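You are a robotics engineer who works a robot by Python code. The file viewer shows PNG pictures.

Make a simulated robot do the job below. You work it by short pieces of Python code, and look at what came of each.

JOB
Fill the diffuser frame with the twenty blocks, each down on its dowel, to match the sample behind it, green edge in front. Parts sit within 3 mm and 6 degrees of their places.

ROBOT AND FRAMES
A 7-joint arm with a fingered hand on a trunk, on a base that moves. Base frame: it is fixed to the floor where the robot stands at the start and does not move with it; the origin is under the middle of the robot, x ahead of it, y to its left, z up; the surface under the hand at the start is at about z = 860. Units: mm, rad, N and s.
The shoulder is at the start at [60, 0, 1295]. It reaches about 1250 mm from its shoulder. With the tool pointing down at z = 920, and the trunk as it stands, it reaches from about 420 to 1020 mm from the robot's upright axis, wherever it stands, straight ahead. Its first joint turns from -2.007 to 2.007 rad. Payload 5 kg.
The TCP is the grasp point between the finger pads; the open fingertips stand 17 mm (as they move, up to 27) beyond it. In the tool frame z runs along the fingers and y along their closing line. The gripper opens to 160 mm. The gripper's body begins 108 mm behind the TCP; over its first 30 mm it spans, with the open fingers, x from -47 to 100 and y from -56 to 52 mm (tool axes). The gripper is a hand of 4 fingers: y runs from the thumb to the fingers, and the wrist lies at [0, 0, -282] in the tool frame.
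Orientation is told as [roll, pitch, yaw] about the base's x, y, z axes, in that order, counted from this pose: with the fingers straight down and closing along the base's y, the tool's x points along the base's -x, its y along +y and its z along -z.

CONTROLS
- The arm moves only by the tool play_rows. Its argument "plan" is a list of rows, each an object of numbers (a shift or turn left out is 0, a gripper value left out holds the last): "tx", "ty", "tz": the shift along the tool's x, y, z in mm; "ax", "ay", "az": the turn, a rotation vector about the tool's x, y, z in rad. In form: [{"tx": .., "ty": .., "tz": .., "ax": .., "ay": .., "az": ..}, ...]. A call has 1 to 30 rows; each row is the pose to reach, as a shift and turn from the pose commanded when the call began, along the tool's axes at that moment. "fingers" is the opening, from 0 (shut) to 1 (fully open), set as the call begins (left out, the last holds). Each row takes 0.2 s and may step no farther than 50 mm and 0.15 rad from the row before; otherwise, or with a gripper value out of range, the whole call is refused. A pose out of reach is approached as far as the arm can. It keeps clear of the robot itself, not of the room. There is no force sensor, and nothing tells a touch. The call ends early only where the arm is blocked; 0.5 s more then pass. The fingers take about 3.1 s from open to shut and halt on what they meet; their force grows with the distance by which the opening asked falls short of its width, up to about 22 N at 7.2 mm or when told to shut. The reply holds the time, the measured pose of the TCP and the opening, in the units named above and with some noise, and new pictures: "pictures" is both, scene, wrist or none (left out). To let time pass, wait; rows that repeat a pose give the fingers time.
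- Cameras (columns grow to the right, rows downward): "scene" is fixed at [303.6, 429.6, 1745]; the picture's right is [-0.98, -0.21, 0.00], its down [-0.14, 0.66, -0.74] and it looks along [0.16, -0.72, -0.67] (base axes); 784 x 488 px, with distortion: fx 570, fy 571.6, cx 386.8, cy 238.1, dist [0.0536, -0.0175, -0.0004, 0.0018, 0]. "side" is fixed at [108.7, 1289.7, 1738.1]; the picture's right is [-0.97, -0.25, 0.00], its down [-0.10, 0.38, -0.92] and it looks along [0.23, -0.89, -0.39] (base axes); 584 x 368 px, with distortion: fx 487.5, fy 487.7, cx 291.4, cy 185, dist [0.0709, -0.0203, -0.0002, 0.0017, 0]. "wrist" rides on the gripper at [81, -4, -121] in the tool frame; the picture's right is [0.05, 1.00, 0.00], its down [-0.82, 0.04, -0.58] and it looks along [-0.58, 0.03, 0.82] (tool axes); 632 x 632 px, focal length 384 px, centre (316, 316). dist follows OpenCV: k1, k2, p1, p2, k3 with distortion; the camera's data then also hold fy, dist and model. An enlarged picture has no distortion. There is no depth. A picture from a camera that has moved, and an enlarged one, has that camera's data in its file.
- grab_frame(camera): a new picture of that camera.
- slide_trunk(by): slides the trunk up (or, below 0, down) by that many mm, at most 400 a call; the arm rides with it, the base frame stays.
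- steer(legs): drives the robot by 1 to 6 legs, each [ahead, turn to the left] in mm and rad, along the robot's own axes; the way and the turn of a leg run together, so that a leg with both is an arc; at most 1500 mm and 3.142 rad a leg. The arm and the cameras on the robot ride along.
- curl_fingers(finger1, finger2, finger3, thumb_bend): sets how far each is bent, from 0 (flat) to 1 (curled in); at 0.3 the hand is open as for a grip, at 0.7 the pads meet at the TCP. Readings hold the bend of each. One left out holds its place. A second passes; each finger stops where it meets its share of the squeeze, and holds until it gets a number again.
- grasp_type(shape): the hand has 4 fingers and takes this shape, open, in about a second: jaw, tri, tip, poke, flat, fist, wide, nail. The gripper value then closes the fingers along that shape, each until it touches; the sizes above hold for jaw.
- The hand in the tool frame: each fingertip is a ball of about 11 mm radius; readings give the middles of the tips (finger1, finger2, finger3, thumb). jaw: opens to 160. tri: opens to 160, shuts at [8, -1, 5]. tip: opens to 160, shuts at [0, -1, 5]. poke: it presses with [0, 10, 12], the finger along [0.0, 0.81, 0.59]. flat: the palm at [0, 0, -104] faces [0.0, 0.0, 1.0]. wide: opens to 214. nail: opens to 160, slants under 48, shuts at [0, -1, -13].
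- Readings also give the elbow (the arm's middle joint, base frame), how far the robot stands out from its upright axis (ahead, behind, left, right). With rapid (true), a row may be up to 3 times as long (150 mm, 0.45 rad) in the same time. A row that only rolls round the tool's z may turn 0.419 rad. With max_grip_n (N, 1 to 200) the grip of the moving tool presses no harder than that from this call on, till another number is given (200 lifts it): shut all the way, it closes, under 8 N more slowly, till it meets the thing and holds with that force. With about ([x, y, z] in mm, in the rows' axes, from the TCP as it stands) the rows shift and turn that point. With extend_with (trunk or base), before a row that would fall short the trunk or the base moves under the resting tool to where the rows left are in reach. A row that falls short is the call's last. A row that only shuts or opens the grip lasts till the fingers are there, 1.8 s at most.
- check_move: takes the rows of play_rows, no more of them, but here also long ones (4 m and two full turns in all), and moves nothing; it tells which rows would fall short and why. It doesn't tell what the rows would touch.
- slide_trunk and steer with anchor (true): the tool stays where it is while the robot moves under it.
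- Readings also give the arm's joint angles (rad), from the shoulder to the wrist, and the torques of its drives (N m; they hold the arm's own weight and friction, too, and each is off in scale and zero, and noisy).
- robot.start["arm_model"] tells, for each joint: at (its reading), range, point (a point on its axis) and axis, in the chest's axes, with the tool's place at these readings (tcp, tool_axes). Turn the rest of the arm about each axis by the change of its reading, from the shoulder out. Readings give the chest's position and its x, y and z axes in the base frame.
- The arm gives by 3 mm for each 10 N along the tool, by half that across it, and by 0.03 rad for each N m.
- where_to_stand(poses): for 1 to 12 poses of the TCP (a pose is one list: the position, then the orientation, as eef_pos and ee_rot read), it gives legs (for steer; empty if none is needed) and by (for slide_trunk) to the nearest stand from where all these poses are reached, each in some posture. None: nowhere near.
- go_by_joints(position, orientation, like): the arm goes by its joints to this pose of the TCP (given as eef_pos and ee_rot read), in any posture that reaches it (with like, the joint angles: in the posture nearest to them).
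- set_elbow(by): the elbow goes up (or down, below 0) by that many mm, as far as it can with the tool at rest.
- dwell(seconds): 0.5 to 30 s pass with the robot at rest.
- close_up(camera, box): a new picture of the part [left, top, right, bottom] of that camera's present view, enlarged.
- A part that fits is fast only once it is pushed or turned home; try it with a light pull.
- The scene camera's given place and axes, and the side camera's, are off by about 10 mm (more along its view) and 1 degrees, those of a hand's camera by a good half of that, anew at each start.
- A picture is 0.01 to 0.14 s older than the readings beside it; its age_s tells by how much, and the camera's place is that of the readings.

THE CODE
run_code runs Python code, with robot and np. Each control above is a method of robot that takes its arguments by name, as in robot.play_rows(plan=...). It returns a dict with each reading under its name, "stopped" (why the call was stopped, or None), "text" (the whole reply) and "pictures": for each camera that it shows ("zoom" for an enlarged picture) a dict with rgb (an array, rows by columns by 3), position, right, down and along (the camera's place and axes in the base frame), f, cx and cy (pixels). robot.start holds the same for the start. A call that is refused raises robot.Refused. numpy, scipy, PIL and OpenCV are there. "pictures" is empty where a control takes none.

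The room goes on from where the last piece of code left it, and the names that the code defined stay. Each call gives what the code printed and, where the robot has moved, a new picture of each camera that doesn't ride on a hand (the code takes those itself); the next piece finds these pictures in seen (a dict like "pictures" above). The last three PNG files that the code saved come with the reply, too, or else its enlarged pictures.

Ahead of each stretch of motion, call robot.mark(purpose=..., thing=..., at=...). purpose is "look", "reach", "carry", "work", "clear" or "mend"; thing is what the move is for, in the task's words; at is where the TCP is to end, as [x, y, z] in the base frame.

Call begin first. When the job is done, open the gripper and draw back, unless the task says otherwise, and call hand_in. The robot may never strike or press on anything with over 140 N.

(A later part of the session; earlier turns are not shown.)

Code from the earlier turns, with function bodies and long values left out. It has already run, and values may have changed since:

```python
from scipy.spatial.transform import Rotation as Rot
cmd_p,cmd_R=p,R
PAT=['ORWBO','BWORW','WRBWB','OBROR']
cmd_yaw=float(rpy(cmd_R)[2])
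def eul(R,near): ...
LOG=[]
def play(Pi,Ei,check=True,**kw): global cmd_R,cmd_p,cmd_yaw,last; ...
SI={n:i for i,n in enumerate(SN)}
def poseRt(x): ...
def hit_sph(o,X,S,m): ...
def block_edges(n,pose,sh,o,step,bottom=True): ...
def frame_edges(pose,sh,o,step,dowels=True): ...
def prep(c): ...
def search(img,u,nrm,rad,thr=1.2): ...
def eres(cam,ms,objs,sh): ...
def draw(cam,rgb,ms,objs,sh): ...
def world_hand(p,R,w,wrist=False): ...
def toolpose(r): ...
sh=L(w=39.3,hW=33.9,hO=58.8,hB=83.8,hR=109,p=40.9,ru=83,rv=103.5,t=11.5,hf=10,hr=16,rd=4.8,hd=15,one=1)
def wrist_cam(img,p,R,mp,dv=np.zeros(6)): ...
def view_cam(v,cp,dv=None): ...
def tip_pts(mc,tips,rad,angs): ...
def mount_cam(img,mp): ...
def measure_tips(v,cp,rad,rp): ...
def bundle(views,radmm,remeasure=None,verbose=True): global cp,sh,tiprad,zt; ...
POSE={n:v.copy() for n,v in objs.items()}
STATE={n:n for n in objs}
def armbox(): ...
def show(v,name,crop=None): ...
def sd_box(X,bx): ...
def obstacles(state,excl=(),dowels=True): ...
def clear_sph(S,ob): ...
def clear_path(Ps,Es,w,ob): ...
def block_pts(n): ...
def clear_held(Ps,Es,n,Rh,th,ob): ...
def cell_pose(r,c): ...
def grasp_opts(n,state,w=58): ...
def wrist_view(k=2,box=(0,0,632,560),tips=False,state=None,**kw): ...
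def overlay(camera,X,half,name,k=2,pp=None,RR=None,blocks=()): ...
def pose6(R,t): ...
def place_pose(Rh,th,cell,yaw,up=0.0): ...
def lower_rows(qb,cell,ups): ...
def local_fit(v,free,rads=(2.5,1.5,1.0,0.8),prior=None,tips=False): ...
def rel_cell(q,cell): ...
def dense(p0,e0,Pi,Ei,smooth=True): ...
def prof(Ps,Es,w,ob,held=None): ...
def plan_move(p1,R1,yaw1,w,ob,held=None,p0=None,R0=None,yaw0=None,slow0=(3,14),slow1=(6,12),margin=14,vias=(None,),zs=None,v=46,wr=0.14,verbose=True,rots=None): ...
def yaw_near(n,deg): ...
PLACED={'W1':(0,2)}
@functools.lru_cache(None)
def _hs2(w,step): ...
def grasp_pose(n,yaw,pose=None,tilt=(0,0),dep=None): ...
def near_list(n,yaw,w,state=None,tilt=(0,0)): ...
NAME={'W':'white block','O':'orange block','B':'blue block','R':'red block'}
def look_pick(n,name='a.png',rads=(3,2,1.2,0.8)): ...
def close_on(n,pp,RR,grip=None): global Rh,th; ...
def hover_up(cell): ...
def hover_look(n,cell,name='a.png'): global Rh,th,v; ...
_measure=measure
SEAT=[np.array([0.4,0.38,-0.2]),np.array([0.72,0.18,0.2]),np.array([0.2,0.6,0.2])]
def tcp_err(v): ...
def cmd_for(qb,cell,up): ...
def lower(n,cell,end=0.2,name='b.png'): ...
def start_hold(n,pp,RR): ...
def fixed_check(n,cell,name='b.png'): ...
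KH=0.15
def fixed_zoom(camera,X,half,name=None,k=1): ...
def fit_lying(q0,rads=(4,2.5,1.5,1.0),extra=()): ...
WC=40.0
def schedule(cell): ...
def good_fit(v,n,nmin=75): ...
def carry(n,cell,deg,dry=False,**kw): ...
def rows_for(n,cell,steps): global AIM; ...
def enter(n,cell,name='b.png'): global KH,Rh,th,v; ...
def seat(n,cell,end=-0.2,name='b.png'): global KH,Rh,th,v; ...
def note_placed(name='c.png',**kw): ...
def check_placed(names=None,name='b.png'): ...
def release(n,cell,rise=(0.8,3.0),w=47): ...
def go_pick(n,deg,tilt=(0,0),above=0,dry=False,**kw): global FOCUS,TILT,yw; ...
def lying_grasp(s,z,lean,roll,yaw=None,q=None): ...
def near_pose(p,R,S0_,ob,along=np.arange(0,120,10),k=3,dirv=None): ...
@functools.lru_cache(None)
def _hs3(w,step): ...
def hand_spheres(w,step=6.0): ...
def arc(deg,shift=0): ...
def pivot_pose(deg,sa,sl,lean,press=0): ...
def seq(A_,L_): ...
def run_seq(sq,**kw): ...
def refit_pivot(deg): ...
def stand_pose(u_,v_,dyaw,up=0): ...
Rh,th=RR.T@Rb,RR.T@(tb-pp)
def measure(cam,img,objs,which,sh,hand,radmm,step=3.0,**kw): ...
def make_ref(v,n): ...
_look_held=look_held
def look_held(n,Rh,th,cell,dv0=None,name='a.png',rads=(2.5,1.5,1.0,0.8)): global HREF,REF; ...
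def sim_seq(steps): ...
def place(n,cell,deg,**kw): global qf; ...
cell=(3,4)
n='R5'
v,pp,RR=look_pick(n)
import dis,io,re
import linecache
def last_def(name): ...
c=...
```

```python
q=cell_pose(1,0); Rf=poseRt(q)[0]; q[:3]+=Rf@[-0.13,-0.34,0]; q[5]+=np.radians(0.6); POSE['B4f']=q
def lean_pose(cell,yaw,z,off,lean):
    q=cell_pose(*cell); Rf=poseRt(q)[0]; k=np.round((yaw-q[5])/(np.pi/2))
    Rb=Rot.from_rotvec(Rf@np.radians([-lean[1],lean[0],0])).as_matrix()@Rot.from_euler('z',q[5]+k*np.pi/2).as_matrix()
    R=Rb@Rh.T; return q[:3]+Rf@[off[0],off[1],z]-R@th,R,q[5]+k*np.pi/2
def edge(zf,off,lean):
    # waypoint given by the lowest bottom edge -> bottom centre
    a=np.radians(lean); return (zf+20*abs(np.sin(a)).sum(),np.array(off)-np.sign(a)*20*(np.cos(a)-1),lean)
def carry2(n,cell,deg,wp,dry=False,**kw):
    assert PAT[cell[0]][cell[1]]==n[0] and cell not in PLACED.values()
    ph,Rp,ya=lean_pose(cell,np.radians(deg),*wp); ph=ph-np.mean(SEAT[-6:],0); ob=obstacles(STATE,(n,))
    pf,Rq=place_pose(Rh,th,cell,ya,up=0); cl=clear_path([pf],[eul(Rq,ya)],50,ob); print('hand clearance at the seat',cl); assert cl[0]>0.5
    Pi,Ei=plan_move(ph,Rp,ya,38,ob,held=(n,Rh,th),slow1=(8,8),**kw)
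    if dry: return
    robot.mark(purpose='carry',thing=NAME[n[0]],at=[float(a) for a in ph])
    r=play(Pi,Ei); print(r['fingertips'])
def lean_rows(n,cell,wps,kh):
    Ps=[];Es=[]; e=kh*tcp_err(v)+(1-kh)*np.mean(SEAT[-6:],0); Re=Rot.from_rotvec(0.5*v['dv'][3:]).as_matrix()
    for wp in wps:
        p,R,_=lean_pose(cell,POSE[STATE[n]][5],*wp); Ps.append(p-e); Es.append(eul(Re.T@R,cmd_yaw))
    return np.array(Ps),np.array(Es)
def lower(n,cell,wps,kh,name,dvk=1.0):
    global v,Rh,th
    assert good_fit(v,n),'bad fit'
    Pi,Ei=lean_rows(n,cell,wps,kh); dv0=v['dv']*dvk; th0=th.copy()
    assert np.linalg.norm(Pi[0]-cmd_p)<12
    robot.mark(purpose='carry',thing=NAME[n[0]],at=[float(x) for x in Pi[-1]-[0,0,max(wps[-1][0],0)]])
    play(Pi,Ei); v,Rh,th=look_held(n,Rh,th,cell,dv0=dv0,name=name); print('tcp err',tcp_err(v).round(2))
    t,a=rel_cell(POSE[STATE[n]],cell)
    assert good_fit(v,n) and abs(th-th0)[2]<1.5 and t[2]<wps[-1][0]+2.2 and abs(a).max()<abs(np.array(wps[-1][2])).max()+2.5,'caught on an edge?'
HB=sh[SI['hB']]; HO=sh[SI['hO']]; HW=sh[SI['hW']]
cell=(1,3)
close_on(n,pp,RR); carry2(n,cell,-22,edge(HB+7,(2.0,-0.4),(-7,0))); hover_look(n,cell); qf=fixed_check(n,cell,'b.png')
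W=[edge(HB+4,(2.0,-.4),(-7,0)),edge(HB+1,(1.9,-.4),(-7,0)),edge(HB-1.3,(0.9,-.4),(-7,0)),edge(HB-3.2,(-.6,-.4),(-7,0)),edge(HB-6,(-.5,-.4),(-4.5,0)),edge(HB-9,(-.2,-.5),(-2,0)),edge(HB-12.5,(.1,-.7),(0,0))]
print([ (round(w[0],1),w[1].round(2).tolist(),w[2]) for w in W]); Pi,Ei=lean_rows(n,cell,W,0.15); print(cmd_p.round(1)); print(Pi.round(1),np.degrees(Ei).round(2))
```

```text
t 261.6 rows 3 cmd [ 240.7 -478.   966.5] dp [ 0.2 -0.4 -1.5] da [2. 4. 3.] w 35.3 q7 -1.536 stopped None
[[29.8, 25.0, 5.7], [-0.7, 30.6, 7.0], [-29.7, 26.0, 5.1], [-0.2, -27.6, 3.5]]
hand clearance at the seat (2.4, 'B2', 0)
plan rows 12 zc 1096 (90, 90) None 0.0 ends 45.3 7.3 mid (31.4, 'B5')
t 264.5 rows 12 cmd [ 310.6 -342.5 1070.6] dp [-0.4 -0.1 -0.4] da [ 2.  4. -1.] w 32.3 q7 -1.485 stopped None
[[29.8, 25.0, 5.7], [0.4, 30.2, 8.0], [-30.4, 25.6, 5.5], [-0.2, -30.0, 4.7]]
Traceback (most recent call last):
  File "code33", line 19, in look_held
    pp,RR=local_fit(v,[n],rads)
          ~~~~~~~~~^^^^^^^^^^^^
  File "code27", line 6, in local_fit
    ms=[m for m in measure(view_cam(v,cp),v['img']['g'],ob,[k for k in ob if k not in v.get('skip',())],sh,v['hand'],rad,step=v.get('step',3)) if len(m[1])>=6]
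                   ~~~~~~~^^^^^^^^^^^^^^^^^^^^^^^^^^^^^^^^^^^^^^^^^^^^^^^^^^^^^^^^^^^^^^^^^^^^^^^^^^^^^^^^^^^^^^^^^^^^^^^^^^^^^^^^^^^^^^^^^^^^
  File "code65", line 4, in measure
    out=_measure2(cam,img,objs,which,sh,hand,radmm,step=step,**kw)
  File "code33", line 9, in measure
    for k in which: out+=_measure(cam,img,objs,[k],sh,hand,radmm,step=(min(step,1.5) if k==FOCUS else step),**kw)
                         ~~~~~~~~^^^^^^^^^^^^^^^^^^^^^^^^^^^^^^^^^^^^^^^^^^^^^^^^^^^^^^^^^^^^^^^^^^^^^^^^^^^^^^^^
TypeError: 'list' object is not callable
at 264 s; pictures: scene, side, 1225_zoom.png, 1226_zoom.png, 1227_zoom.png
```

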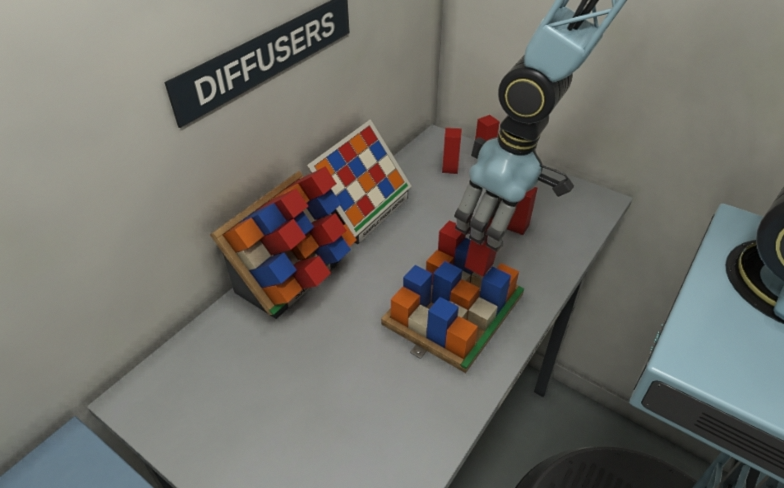

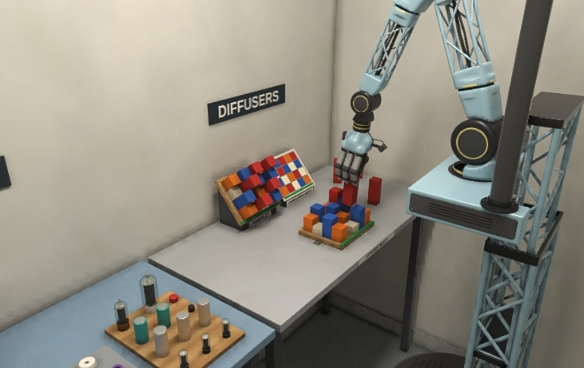

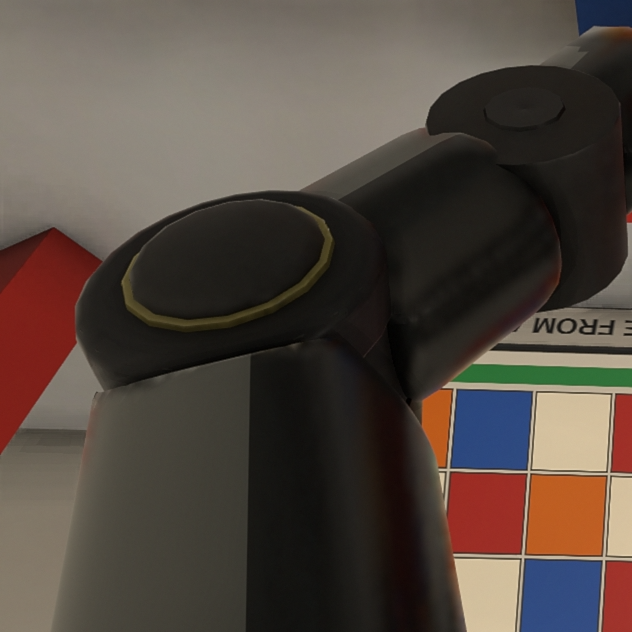

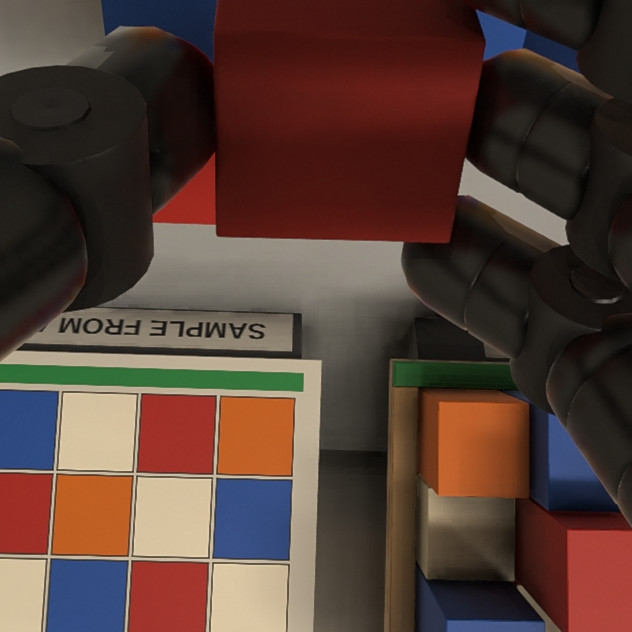

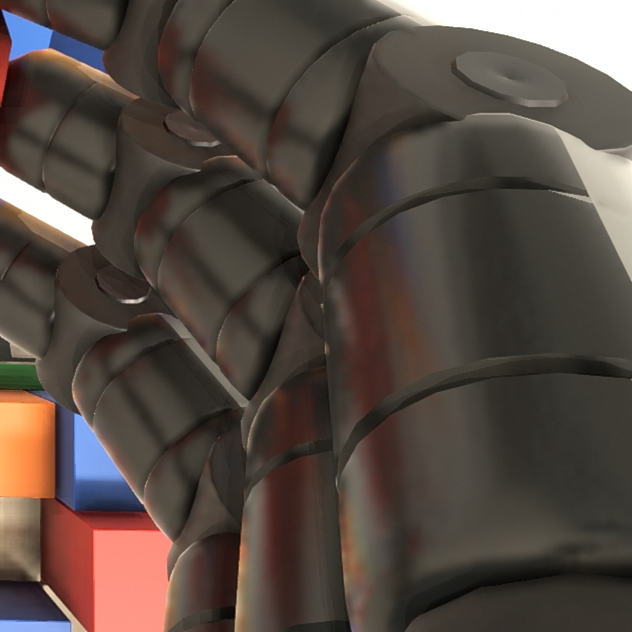

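```python
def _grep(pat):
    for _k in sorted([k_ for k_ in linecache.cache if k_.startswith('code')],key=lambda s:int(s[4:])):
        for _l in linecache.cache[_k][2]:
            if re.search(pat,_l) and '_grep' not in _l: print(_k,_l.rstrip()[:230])
print(type(_measure),_measure if callable(_measure) else '')
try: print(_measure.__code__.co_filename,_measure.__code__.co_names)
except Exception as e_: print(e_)
import types
def _names(co):
    s=set(co.co_names)
    for k_ in co.co_consts:
        if hasattr(k_,'co_code'): s|=_names(k_)
    return s
def _globs(fn):
    out=set()
    def rec(co):
        for ins in dis.get_instructions(co):
            if ins.opname=='LOAD_GLOBAL': out.add(ins.argval)
        for k_ in co.co_consts:
            if hasattr(k_,'co_code'): rec(k_)
    rec(fn.__code__); return out
sus={'L','c','f','o','k','i','l','q','Rf','HB','HO','HW','edge','lower','re','io','dis','t','deg','W','Pi','Ei','lean_pose','lean_rows','carry2','last_def'}
for nm_,fn_ in list(globals().items()):
    if isinstance(fn_,types.FunctionType) and fn_.__globals__ is globals():
        g_=_globs(fn_)&sus
        if g_: print(nm_,g_)
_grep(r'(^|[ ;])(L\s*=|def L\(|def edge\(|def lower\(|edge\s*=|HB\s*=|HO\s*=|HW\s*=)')
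```

```text
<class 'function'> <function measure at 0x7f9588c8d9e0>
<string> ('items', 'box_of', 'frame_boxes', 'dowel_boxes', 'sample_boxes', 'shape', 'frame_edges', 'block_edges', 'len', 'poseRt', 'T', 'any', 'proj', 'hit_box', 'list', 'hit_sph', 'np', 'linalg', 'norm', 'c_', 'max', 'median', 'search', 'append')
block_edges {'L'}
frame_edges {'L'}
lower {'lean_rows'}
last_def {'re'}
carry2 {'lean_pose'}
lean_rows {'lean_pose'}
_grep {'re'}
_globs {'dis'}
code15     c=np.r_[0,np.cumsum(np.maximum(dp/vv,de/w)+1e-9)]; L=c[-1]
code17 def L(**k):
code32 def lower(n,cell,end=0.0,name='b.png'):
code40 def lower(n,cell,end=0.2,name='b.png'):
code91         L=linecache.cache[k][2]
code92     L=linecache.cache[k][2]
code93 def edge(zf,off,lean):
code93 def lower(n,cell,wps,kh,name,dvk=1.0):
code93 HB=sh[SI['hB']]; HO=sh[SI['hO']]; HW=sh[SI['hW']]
at 264 s; pictures: none, as the robot has not moved
```

```python
_src=linecache.cache['code17'][2]; _i=[j for j,x in enumerate(_src) if x.startswith('def L(')][0]; _j=_i+1
while _src[_j].startswith(' '): _j+=1
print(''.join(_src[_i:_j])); exec(''.join(_src[_i:_j]),globals())
hover_look(n,cell); qf=fixed_check(n,cell,'b.png')
WP=[edge(HB+4,(2.0,-.4),(-7,0)),edge(HB+1,(1.9,-.4),(-7,0)),edge(HB-1.3,(0.9,-.4),(-7,0)),edge(HB-3.2,(-.6,-.4),(-7,0)),edge(HB-6,(-.5,-.4),(-4.5,0)),edge(HB-9,(-.2,-.5),(-2,0)),edge(HB-12.5,(.1,-.7),(0,0))]
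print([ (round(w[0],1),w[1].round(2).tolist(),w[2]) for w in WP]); Pi,Ei=lean_rows(n,cell,WP,0.15); print(cmd_p.round(1),np.degrees(eul(cmd_R,cmd_yaw)).round(2)); print(Pi.round(1),np.degrees(Ei).round(2))
```

```text
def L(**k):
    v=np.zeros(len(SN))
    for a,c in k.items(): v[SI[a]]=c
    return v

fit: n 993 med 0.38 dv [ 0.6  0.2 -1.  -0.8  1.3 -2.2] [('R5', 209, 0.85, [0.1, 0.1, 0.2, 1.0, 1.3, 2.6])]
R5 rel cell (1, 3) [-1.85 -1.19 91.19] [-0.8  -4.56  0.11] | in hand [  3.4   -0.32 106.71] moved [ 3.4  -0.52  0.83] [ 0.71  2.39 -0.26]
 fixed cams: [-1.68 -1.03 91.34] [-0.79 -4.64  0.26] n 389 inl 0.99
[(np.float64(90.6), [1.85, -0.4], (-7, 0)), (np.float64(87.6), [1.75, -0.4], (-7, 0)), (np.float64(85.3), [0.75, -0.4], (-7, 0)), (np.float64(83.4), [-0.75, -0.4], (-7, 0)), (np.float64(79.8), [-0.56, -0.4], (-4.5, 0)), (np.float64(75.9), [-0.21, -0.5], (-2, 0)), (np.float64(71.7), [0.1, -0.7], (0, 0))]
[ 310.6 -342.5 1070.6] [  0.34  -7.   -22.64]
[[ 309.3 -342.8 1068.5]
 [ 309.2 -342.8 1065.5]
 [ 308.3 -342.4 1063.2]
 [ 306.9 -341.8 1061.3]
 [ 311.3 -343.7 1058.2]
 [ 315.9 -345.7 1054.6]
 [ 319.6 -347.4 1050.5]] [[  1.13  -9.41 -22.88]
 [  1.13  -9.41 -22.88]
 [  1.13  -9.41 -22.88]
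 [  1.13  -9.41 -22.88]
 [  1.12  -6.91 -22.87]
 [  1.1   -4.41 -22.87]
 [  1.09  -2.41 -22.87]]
at 264 s; pictures: a.png, b.png
```

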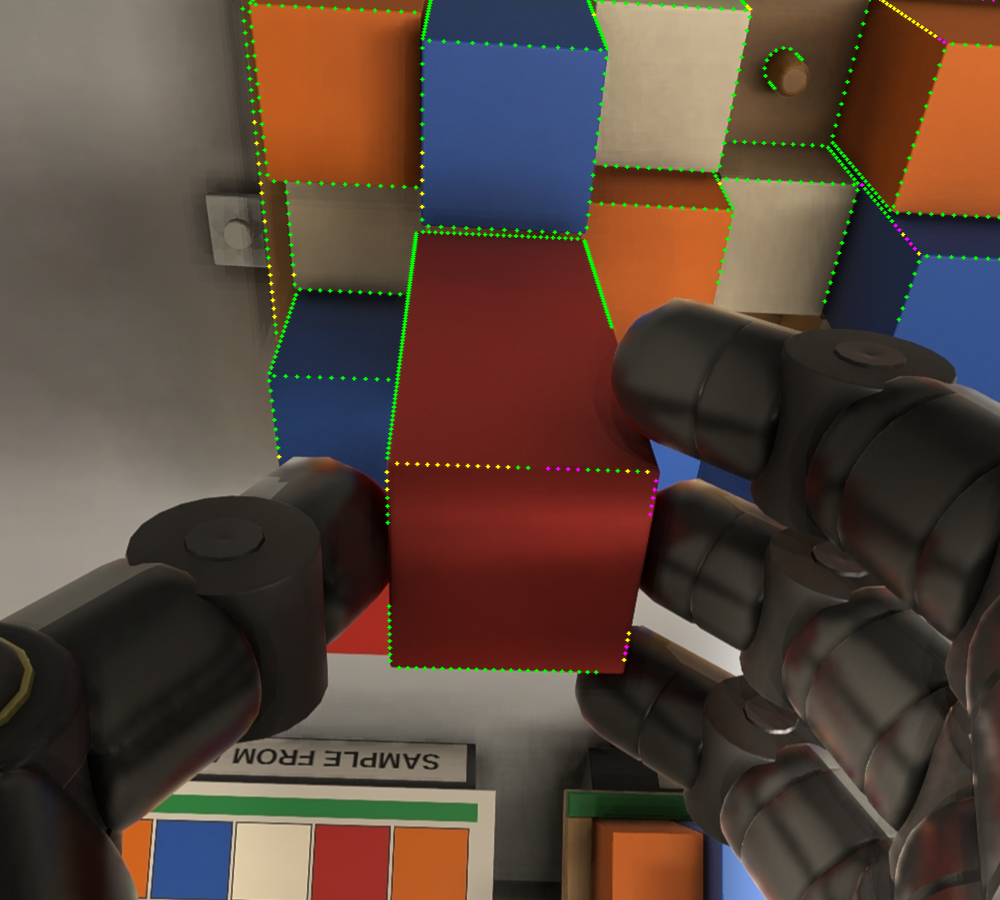

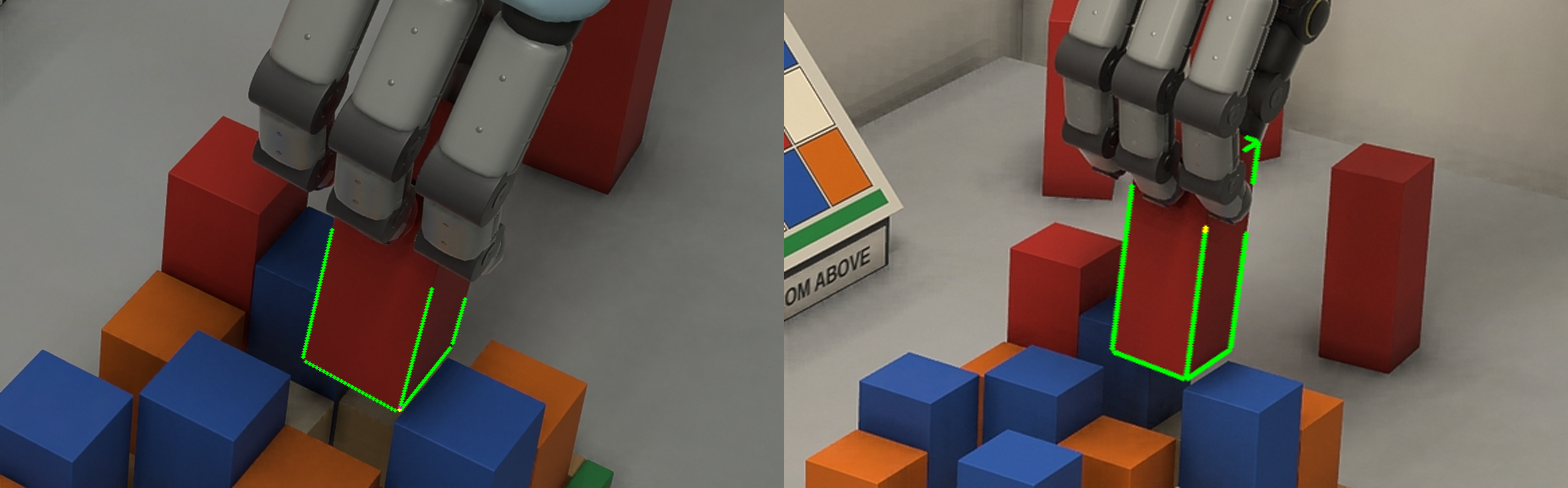

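```python
hover_look(n,cell,None)
r=robot.dwell(seconds=1.0); print(r['t'],r['fingertips'],r['eef_pos'],r['ee_rot']); LOG.append((cmd_p.copy(),cmd_R.copy(),r))
hover_look(n,cell); qf=fixed_check(n,cell,None)
```

```text
fit: n 979 med 0.4 dv [ 0.6  0.2 -1.  -0.8  1.2 -2.2] [('R5', 209, 0.83, [0.2, 0.1, 0.2, 1.1, 1.6, 2.7])]
R5 rel cell (1, 3) [-2.04 -1.21 90.94] [-0.81 -4.3   0.2 ] | in hand [  3.62  -0.34 106.93] moved [ 0.22 -0.02  0.23] [ 0.    0.26 -0.08]
265.5 [[29.8, 25.0, 5.7], [0.7, 31.3, 6.3], [-30.4, 25.6, 5.5], [-0.4, -28.8, 3.9]] [310.1, -342.7, 1070.4] [0.006, -0.118, -0.396]
fit: n 982 med 0.35 dv [ 0.5  0.2 -0.7 -0.9  1.1 -2.5] [('R5', 213, 0.95, [0.1, 0.1, 0.2, 0.9, 1.1, 2.3])]
R5 rel cell (1, 3) [-4.04 -2.74 92.36] [-1.69 -3.81 -0.23] | in hand [  5.44  -1.77 105.59] moved [ 1.82 -1.43 -1.34] [0.92 0.5  0.34]
 fixed cams: [-3.81 -2.16 92.15] [-1.77 -3.68  0.11] n 388 inl 0.98
at 265 s; pictures: scene, side, a.png
```

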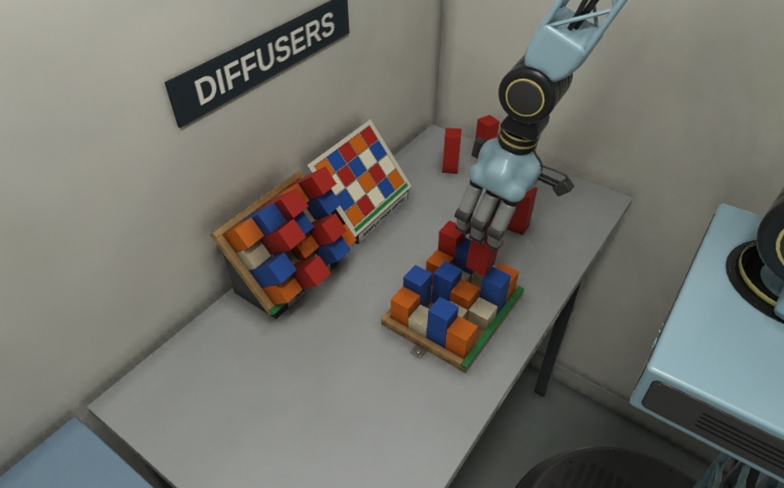

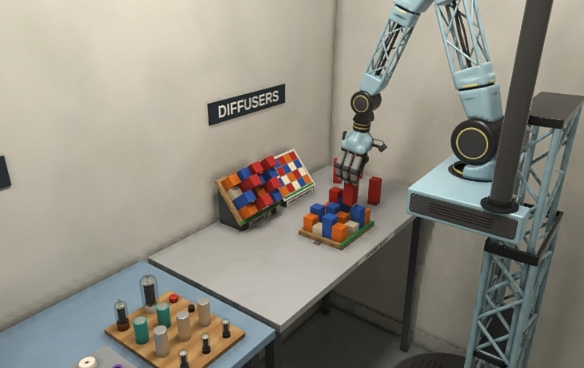

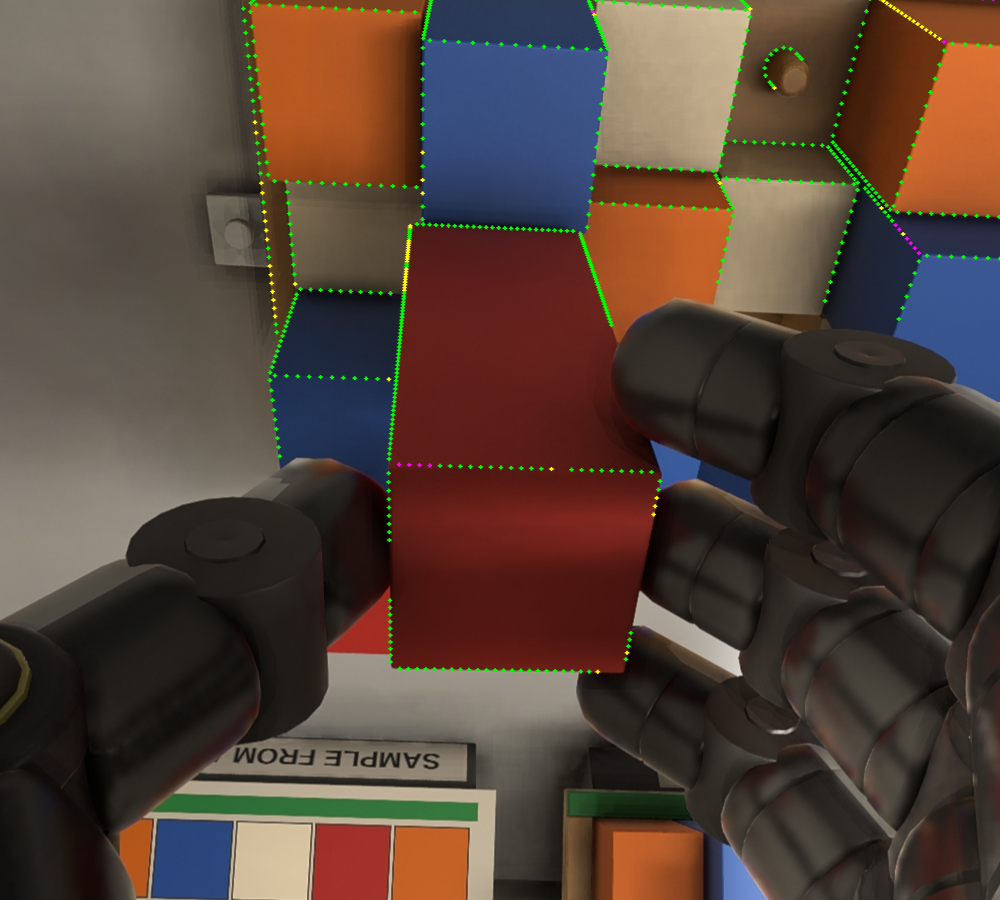

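```python
def crept(Rh_,th_,deg):
    D=Rot.from_rotvec([0,np.radians(deg),0]).as_matrix(); c_=np.array([0,0,5.]); return D@Rh_,D@(th_-c_)+c_
def lean_rows(n,cell,wps,kh,creep=None):
    global Rh,th
    Ps=[];Es=[]; e=kh*tcp_err(v)+(1-kh)*np.mean(SEAT[-6:],0); Re=Rot.from_rotvec(0.5*v['dv'][3:]).as_matrix(); R0_,t0_=Rh,th
    try:
        for j,wp in enumerate(wps):
            Rh,th=crept(R0_,t0_,0 if creep is None else creep[j])
            p,R,_=lean_pose(cell,POSE[STATE[n]][5],*wp); Ps.append(p-e); Es.append(eul(Re.T@R,cmd_yaw))
    finally: Rh,th=R0_,t0_
    return np.array(Ps),np.array(Es)
def lower(n,cell,wps,kh,name,dvk=1.0,creep=None,guess=0,rads=(4,2.5,1.5,1.0,0.8)):
    global v,Rh,th
    assert good_fit(v,n),'bad fit'
    Pi,Ei=lean_rows(n,cell,wps,kh,creep); dv0=v['dv']*dvk; Rh,th=crept(Rh,th,guess); th0=th.copy()
    assert np.linalg.norm(Pi[0]-cmd_p)<12
    robot.mark(purpose='carry',thing=NAME[n[0]],at=[float(x) for x in Pi[-1]-[0,0,max(wps[-1][0],0)]])
    r=play(Pi,Ei); print(r['fingertips']); v,Rh,th=look_held(n,Rh,th,cell,dv0=dv0,name=name,rads=rads); print('tcp err',tcp_err(v).round(2))
    t,a=rel_cell(POSE[STATE[n]],cell)
    assert good_fit(v,n) and abs(th-th0)[2]<1.8 and t[2]<wps[-1][0]+2.2 and abs(a).max()<abs(np.array(wps[-1][2])).max()+2.5,'caught on an edge?'
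WP=[edge(HB+5.5,(-1,-1.7),(-5.2,1.1)),edge(HB+4,(3,-.8),(-7,.4)),edge(HB+1,(4,-.5),(-7.5,0)),edge(HB-1.9,(3.3,-.5),(-7.5,0)),edge(HB-2.6,(.3,-.5),(-7.5,0)),
    edge(HB-3.8,(-1.8,-.5),(-7,0)),edge(HB-6.5,(-1.6,-.7),(-5,0)),edge(HB-9.5,(-.7,-1),(-2.5,0)),edge(HB-13,(0,-1.3),(-.3,0))]
CR=[.3,.5,.75,1.0,1.25,1.45,1.5,1.5,1.5]
Pi,Ei=lean_rows(n,cell,WP,0.15,CR); print(cmd_p.round(1),np.degrees(eul(cmd_R,cmd_yaw)).round(2)); print(np.c_[Pi,np.degrees(Ei)].round(1))
print(clear_path(Pi,Ei,38,obstacles(STATE,(n,))))
lower(n,cell,WP,0.15,'a.png',dvk=0.5,creep=CR,guess=1.2); qf=fixed_check(n,cell,'b.png')
```

```text
[ 310.6 -342.5 1070.6] [  0.34  -7.   -22.64]
[[ 310.6 -342.8 1069.2    0.9   -8.7  -22.5]
 [ 311.  -343.4 1067.7    1.6  -10.7  -22.6]
 [ 310.8 -343.8 1064.6    2.   -11.4  -22.7]
 [ 310.2 -343.5 1061.7    2.   -11.7  -22.7]
 [ 307.4 -342.4 1061.     2.   -11.9  -22.7]
 [ 306.3 -341.9 1059.8    2.   -11.6  -22.7]
 [ 309.9 -343.6 1056.8    2.    -9.7  -22.7]
 [ 314.9 -346.  1053.2    2.    -7.2  -22.7]
 [ 319.2 -348.1 1049.1    2.    -5.   -22.7]]
(71.3, 'B5', 8)
t 267.8 rows 9 cmd [ 319.2 -348.1 1049.1] dp [-0.8 -0.4  0.4] da [ 0. -2.  2.] w 33.3 q7 -1.583 stopped None
[[30.3, 26.0, 7.1], [0.3, 30.1, 7.4], [-30.1, 27.2, 6.1], [0.0, -30.6, 4.5]]
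fit: n 843 med 0.33 dv [ 0.2 -0.4 -0.4  1.1 -2.5  0.4] [('R5', 164, 0.93, [0.2, 0.1, 0.2, 1.0, 1.9, 2.4])]
R5 rel cell (1, 3) [ 0.51  0.06 70.14] [ 1.19 -0.48  0.16] | in hand [  7.96  -0.65 106.24] moved [0.42 1.12 0.78] [-1.04  0.24  0.02]
tcp err [ 0.67 -0.15 -0.4 ]
 fixed cams: [ 0.74  0.22 69.96] [ 0.97 -0.5   0.48] n 335 inl 0.99
at 268 s; pictures: scene, side, a.png, b.png
```

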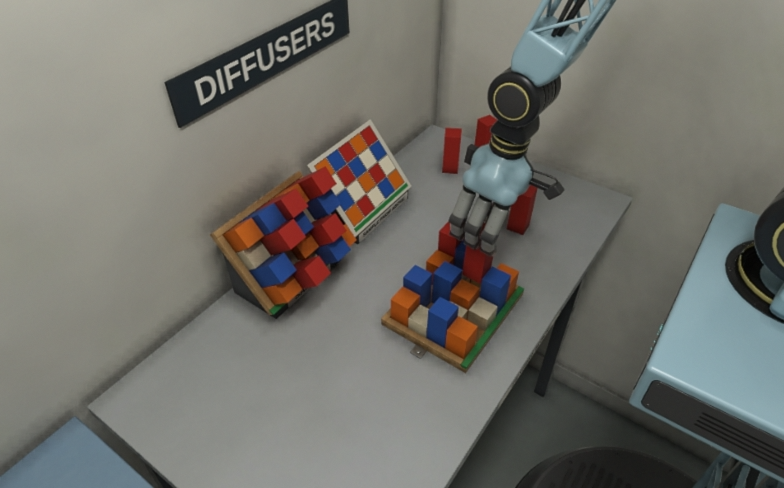

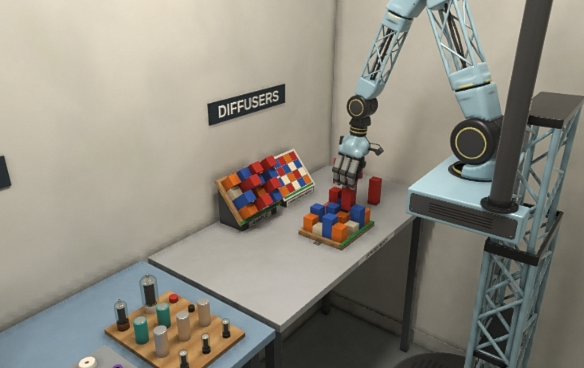

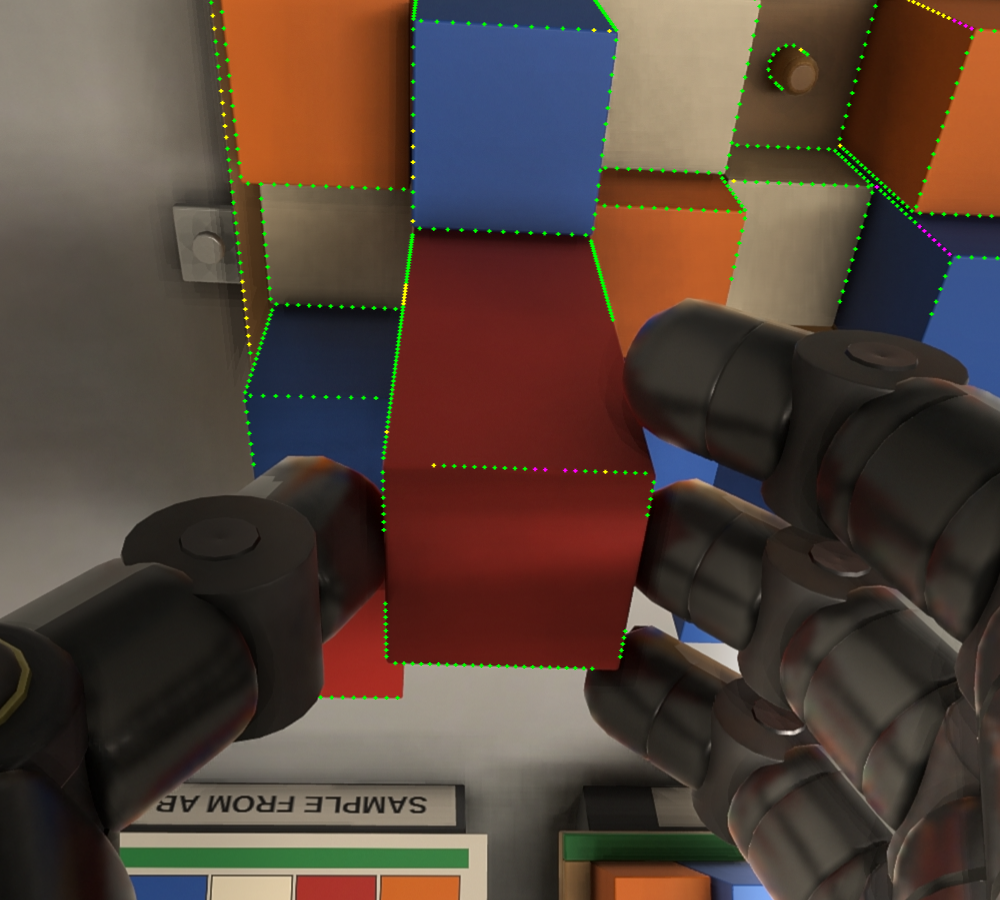

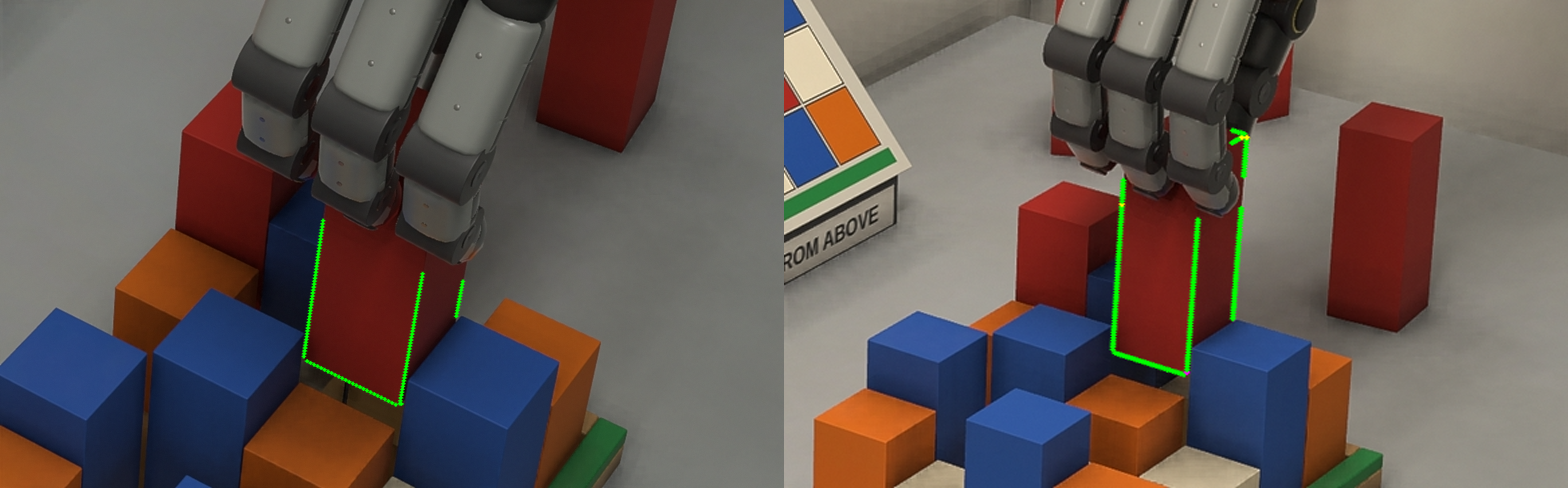

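```python
WP=[(66.5,(.2,-1.2),(-.2,-.6)),(62.5,(.1,-2),(0,-.2)),(57,(.1,-2),(0,-.1)),(51,(.1,-.5),(0,-.3)),(45,(.15,.9),(0,-.5)),(39,(.15,1.1),(0,-.5)),(34,(.15,1.1),(0,-.5)),(29.5,(.15,.8),(0,-.4))]
lower(n,cell,WP,0.3,'a.png',dvk=0.7); qf=fixed_check(n,cell,'b.png')
pf,Rq,ya=lean_pose(cell,POSE[STATE[n]][5],0,(0,0),(0,0)); print(np.degrees(eul(Rq,ya)).round(1),[clear_path([pf],[eul(Rq,ya)],w_,obstacles(STATE,(n,))) for w_ in (38,47)])
```

```text
t 269.9 rows 8 cmd [ 320.5 -346.4 1008.1] dp [ 0.5 -0.6  0.3] da [-2. -4.  4.] w 33.3 q7 -1.531 stopped None
[[30.3, 26.0, 7.1], [0.3, 30.1, 7.4], [-30.1, 27.2, 6.1], [0.0, -30.6, 4.5]]
fit: n 750 med 0.39 dv [ 0.  -0.2 -0.2 -2.  -2.7  3.1] [('R5', 109, 0.9, [0.5, 0.4, 0.2, 2.7, 3.8, 3.0])]
R5 rel cell (1, 3) [ 0.44  0.61 29.55] [ 0.59 -0.17  0.22] | in hand [  8.01  -0.14 106.06] moved [ 0.04  0.5  -0.17] [-0.3  -0.04 -0.03]
tcp err [ 0.58 -0.57 -0.15]
 fixed cams: [ 0.9   0.93 29.52] [ 0.36 -0.36  0.45] n 163 inl 0.98
[  0.6  -4.6 -22.7] [(4.5, 'B5', 0), (4.9, 'B2', 0)]
at 270 s; pictures: scene, side, a.png, b.png
```

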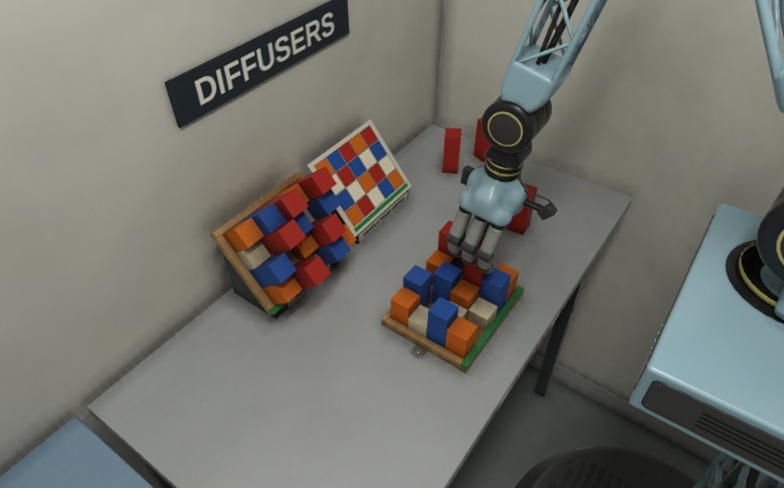

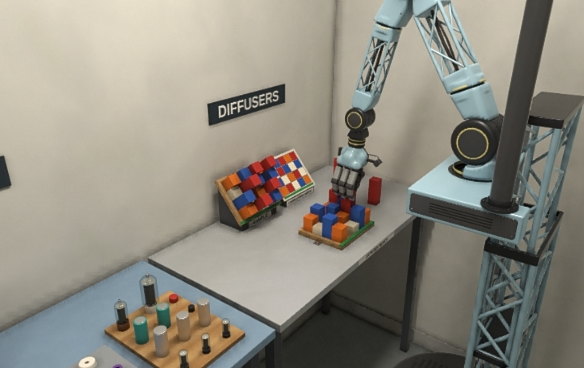

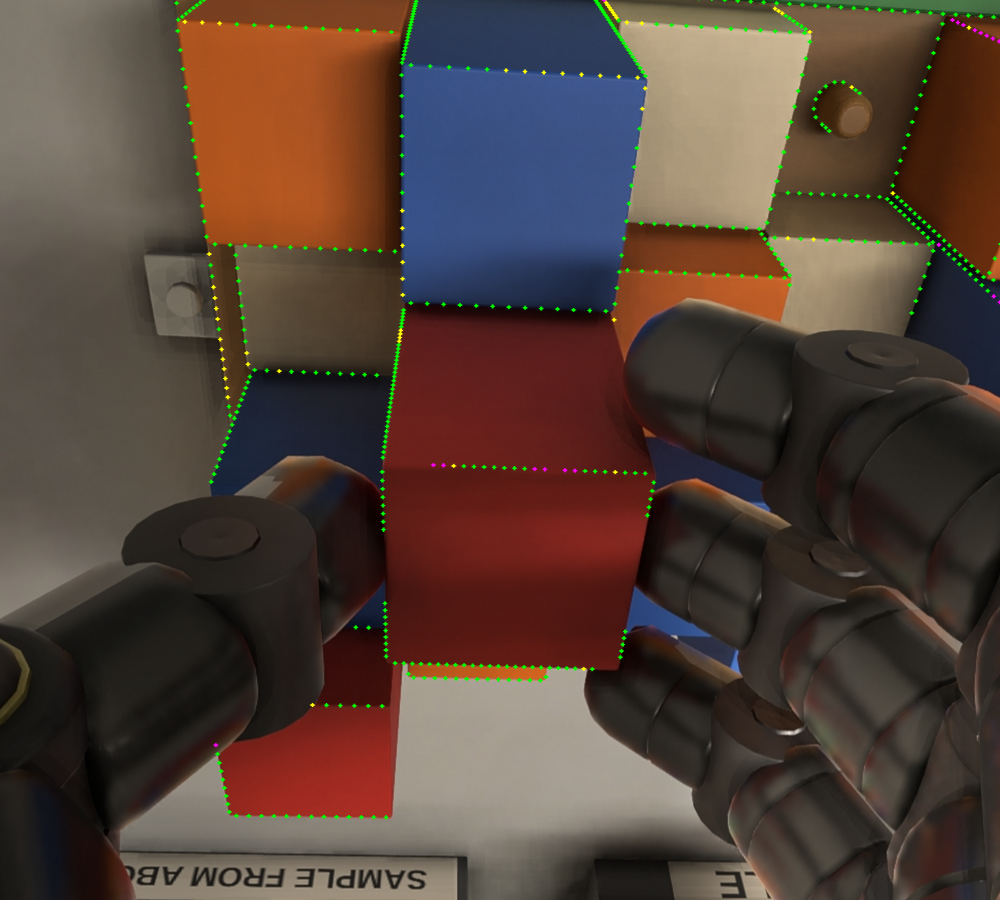

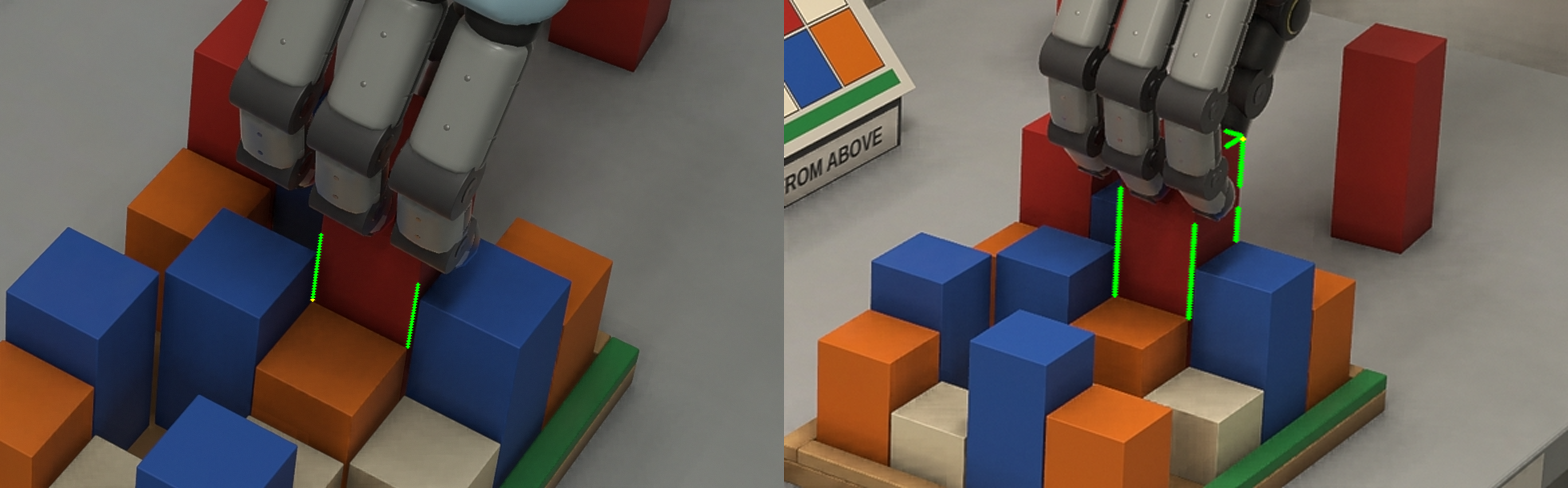

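```python
def seat2(n,cell,zs=(24,19,15,11,6,2,-.2),first=((0,0),(0,0)),name='c.png'):
    WP=[(z_,(0,0),(0,0)) for z_ in zs]; WP[0]=(zs[0],)+tuple(first)
    lower(n,cell,WP,0.5,name,rads=(2.5,1.5,1.0,0.8))
    t,a=rel_cell(POSE[STATE[n]],cell)
    assert good_fit(v,n) and t[2]<2.0 and abs(t[:2]).max()<1.8 and abs(a).max()<3,'not seated?'
    SEAT.append(tcp_err(v))
seat2(n,cell,first=((0,.2),(0,-.1)))
```

```text
t 271.7 rows 7 cmd [ 320.5 -346.1  978.2] dp [-0.6  0.3  0.2] da [-2. -2. -2.] w 33.6 q7 -1.503 stopped None
[[30.3, 26.0, 7.1], [0.3, 30.1, 7.4], [-30.1, 27.2, 6.1], [0.0, -30.6, 4.5]]
fit: n 736 med 0.44 dv [ 0.1  0.1 -0.1 -1.7 -1.  -1.9] [('R5', 91, 0.84, [0.6, 0.6, 0.3, 6.0, 3.9, 3.3])]
R5 rel cell (1, 3) [-1.76  0.48  0.36] [ 0.37  1.11 -0.14] | in hand [  9.39   0.54 105.3 ] moved [ 1.38  0.69 -0.77] [-0.41  1.11 -0.01]
tcp err [ 0.28 -0.3  -0.1 ]
at 272 s; pictures: scene, side, c.png
```

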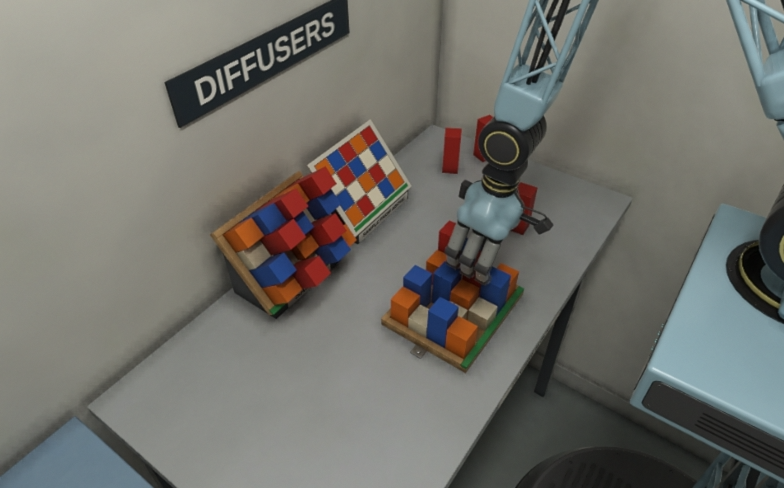

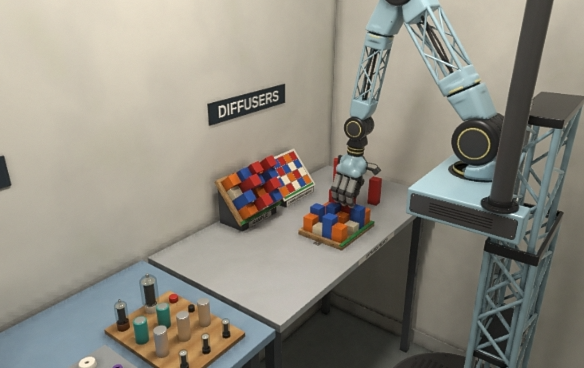

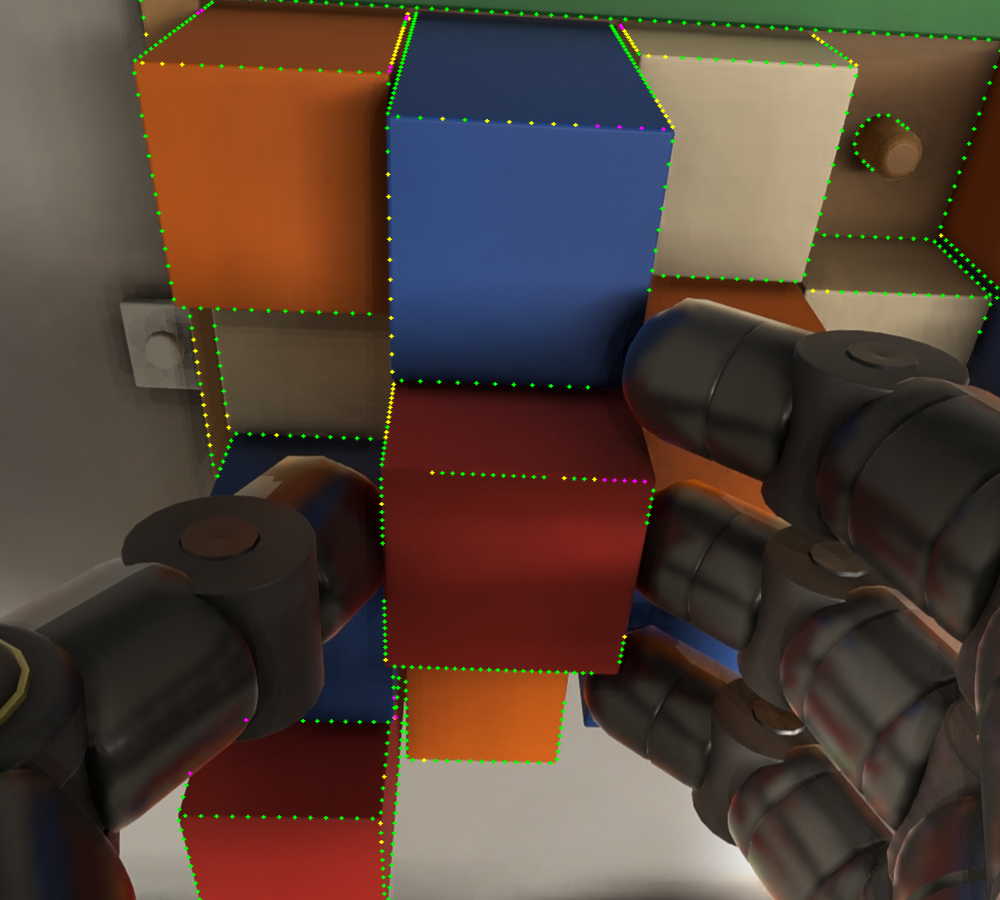

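```python
release(n,cell); n='R4'; go_pick(n,-18); v,pp,RR=look_pick(n); note_placed()
for c_ in [(3,2),(2,1),(0,1)]: print(c_,schedule(c_))
```

```text
t 273.4 rows 2 cmd [ 320.5 -346.1  981.2] dp [ 1.4 -1.3 -1. ] da [-2. -2. -2.] w 47.6 q7 -1.503 stopped None
plan rows 12 zc 1030 (90, 90) None 0.0 ends 3.8 4.6 mid (22.1, 'R5')
t 276.0 rows 12 cmd [ 248.5 -588.7  965.8] dp [ 0.  -1.1 -0.3] da [ 2. -2. -2.] w 52.2 q7 -1.988 stopped None
fit: n 341 med 0.19 dv [ 0.1 -0.5 -0.   2.2 -4.  -1. ] [('R4', 274, 0.92, [0.4, 0.2, 0.0, 0.1, 0.1, 2.6])]
R4 moved [-0.83  0.11] -0.14 top in tool [ 1.47 -0.22 -3.34] yaw err -0.09
 placed W1 (0, 2) [-0.03  0.2   0.04] yaw 0.13 n 230 inl 0.98
 placed W3 (1, 1) [0.23 0.1  0.01] yaw 0.33 n 43 inl 1.0
 placed W4 (1, 4) [0. 0. 0.] yaw 0.0 n 0 inl 1.0
 placed W5 (2, 3) [0. 0. 0.] yaw 0.0 n 0 inl 1.0
 placed W2 (2, 0) [-0.17 -0.15  0.04] yaw 0.32 n 146 inl 0.97
 placed O1 (0, 0) [-0.17 -0.29  0.21] yaw 0.25 n 307 inl 0.99
 placed O4 (1, 2) [0.28 0.22 0.22] yaw -0.07 n 203 inl 0.95
 placed O2 (3, 0) [ 0.14 -0.57 -0.01] yaw 0.39 n 254 inl 0.99
 placed O5 (3, 3) [ 0.31 -0.    0.  ] yaw 0.15 n 104 inl 1.0
 placed O3 (0, 4) [ 0.29 -0.4  -0.07] yaw 0.58 n 125 inl 0.99
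 placed B5 (0, 3) [ 0.31 -0.2   0.03] yaw 0.22 n 331 inl 0.99
 placed B4 (1, 0) [-0.14 -0.32  0.1 ] yaw 0.65 n 306 inl 0.86
 placed B1 (2, 4) [0.08 0.5  0.37] yaw 0.59 n 134 inl 0.99
 placed B2 (2, 2) [-0.12 -0.56  0.01] yaw 0.23 n 264 inl 0.93
 placed B3 (3, 1) [-0.08 -0.16 -0.12] yaw -0.09 n 294 inl 0.9
 placed R3 (3, 4) [-0.22 -0.49  0.15] yaw 0.55 n 250 inl 1.0
 placed R5 (1, 3) [0.29 0.06 0.24] yaw 0.02 n 288 inl 0.95
(3, 2) [(np.float64(84.20041719058713), array([ 1.7, -1.9,  0. ]), 2.6, ['B2', 'B3']), (np.float64(59.20189587320793), array([0. , 0.7, 0. ]), 1.47, ['O5']), (np.float64(34.44082602910821), array([1.9, 0. , 0. ]), 2.6, ['W5'])]
(2, 1) [(np.float64(84.20041719058713), array([-0.2, -0.4,  0. ]), 0.95, ['B4', 'B2', 'B3']), (np.float64(59.20189587320793), array([-0.7,  0.8,  0. ]), 1.79, ['O4', 'O2']), (np.float64(34.44082602910821), array([ 0.6, -0.5,  0. ]), 1.08, ['W3', 'W2'])]
(0, 1) [(np.float64(84.20041719058713), array([-1.9,  0. ,  0. ]), 2.6, ['B4']), (np.float64(59.20189587320793), array([-1.2, -2.2,  0. ]), 2.6, ['O1', 'O4']), (np.float64(34.44082602910821), array([0. , 0.3, 0. ]), 0.99, ['W1', 'W3'])]
at 276 s; pictures: scene, side, a.png, c.png
```

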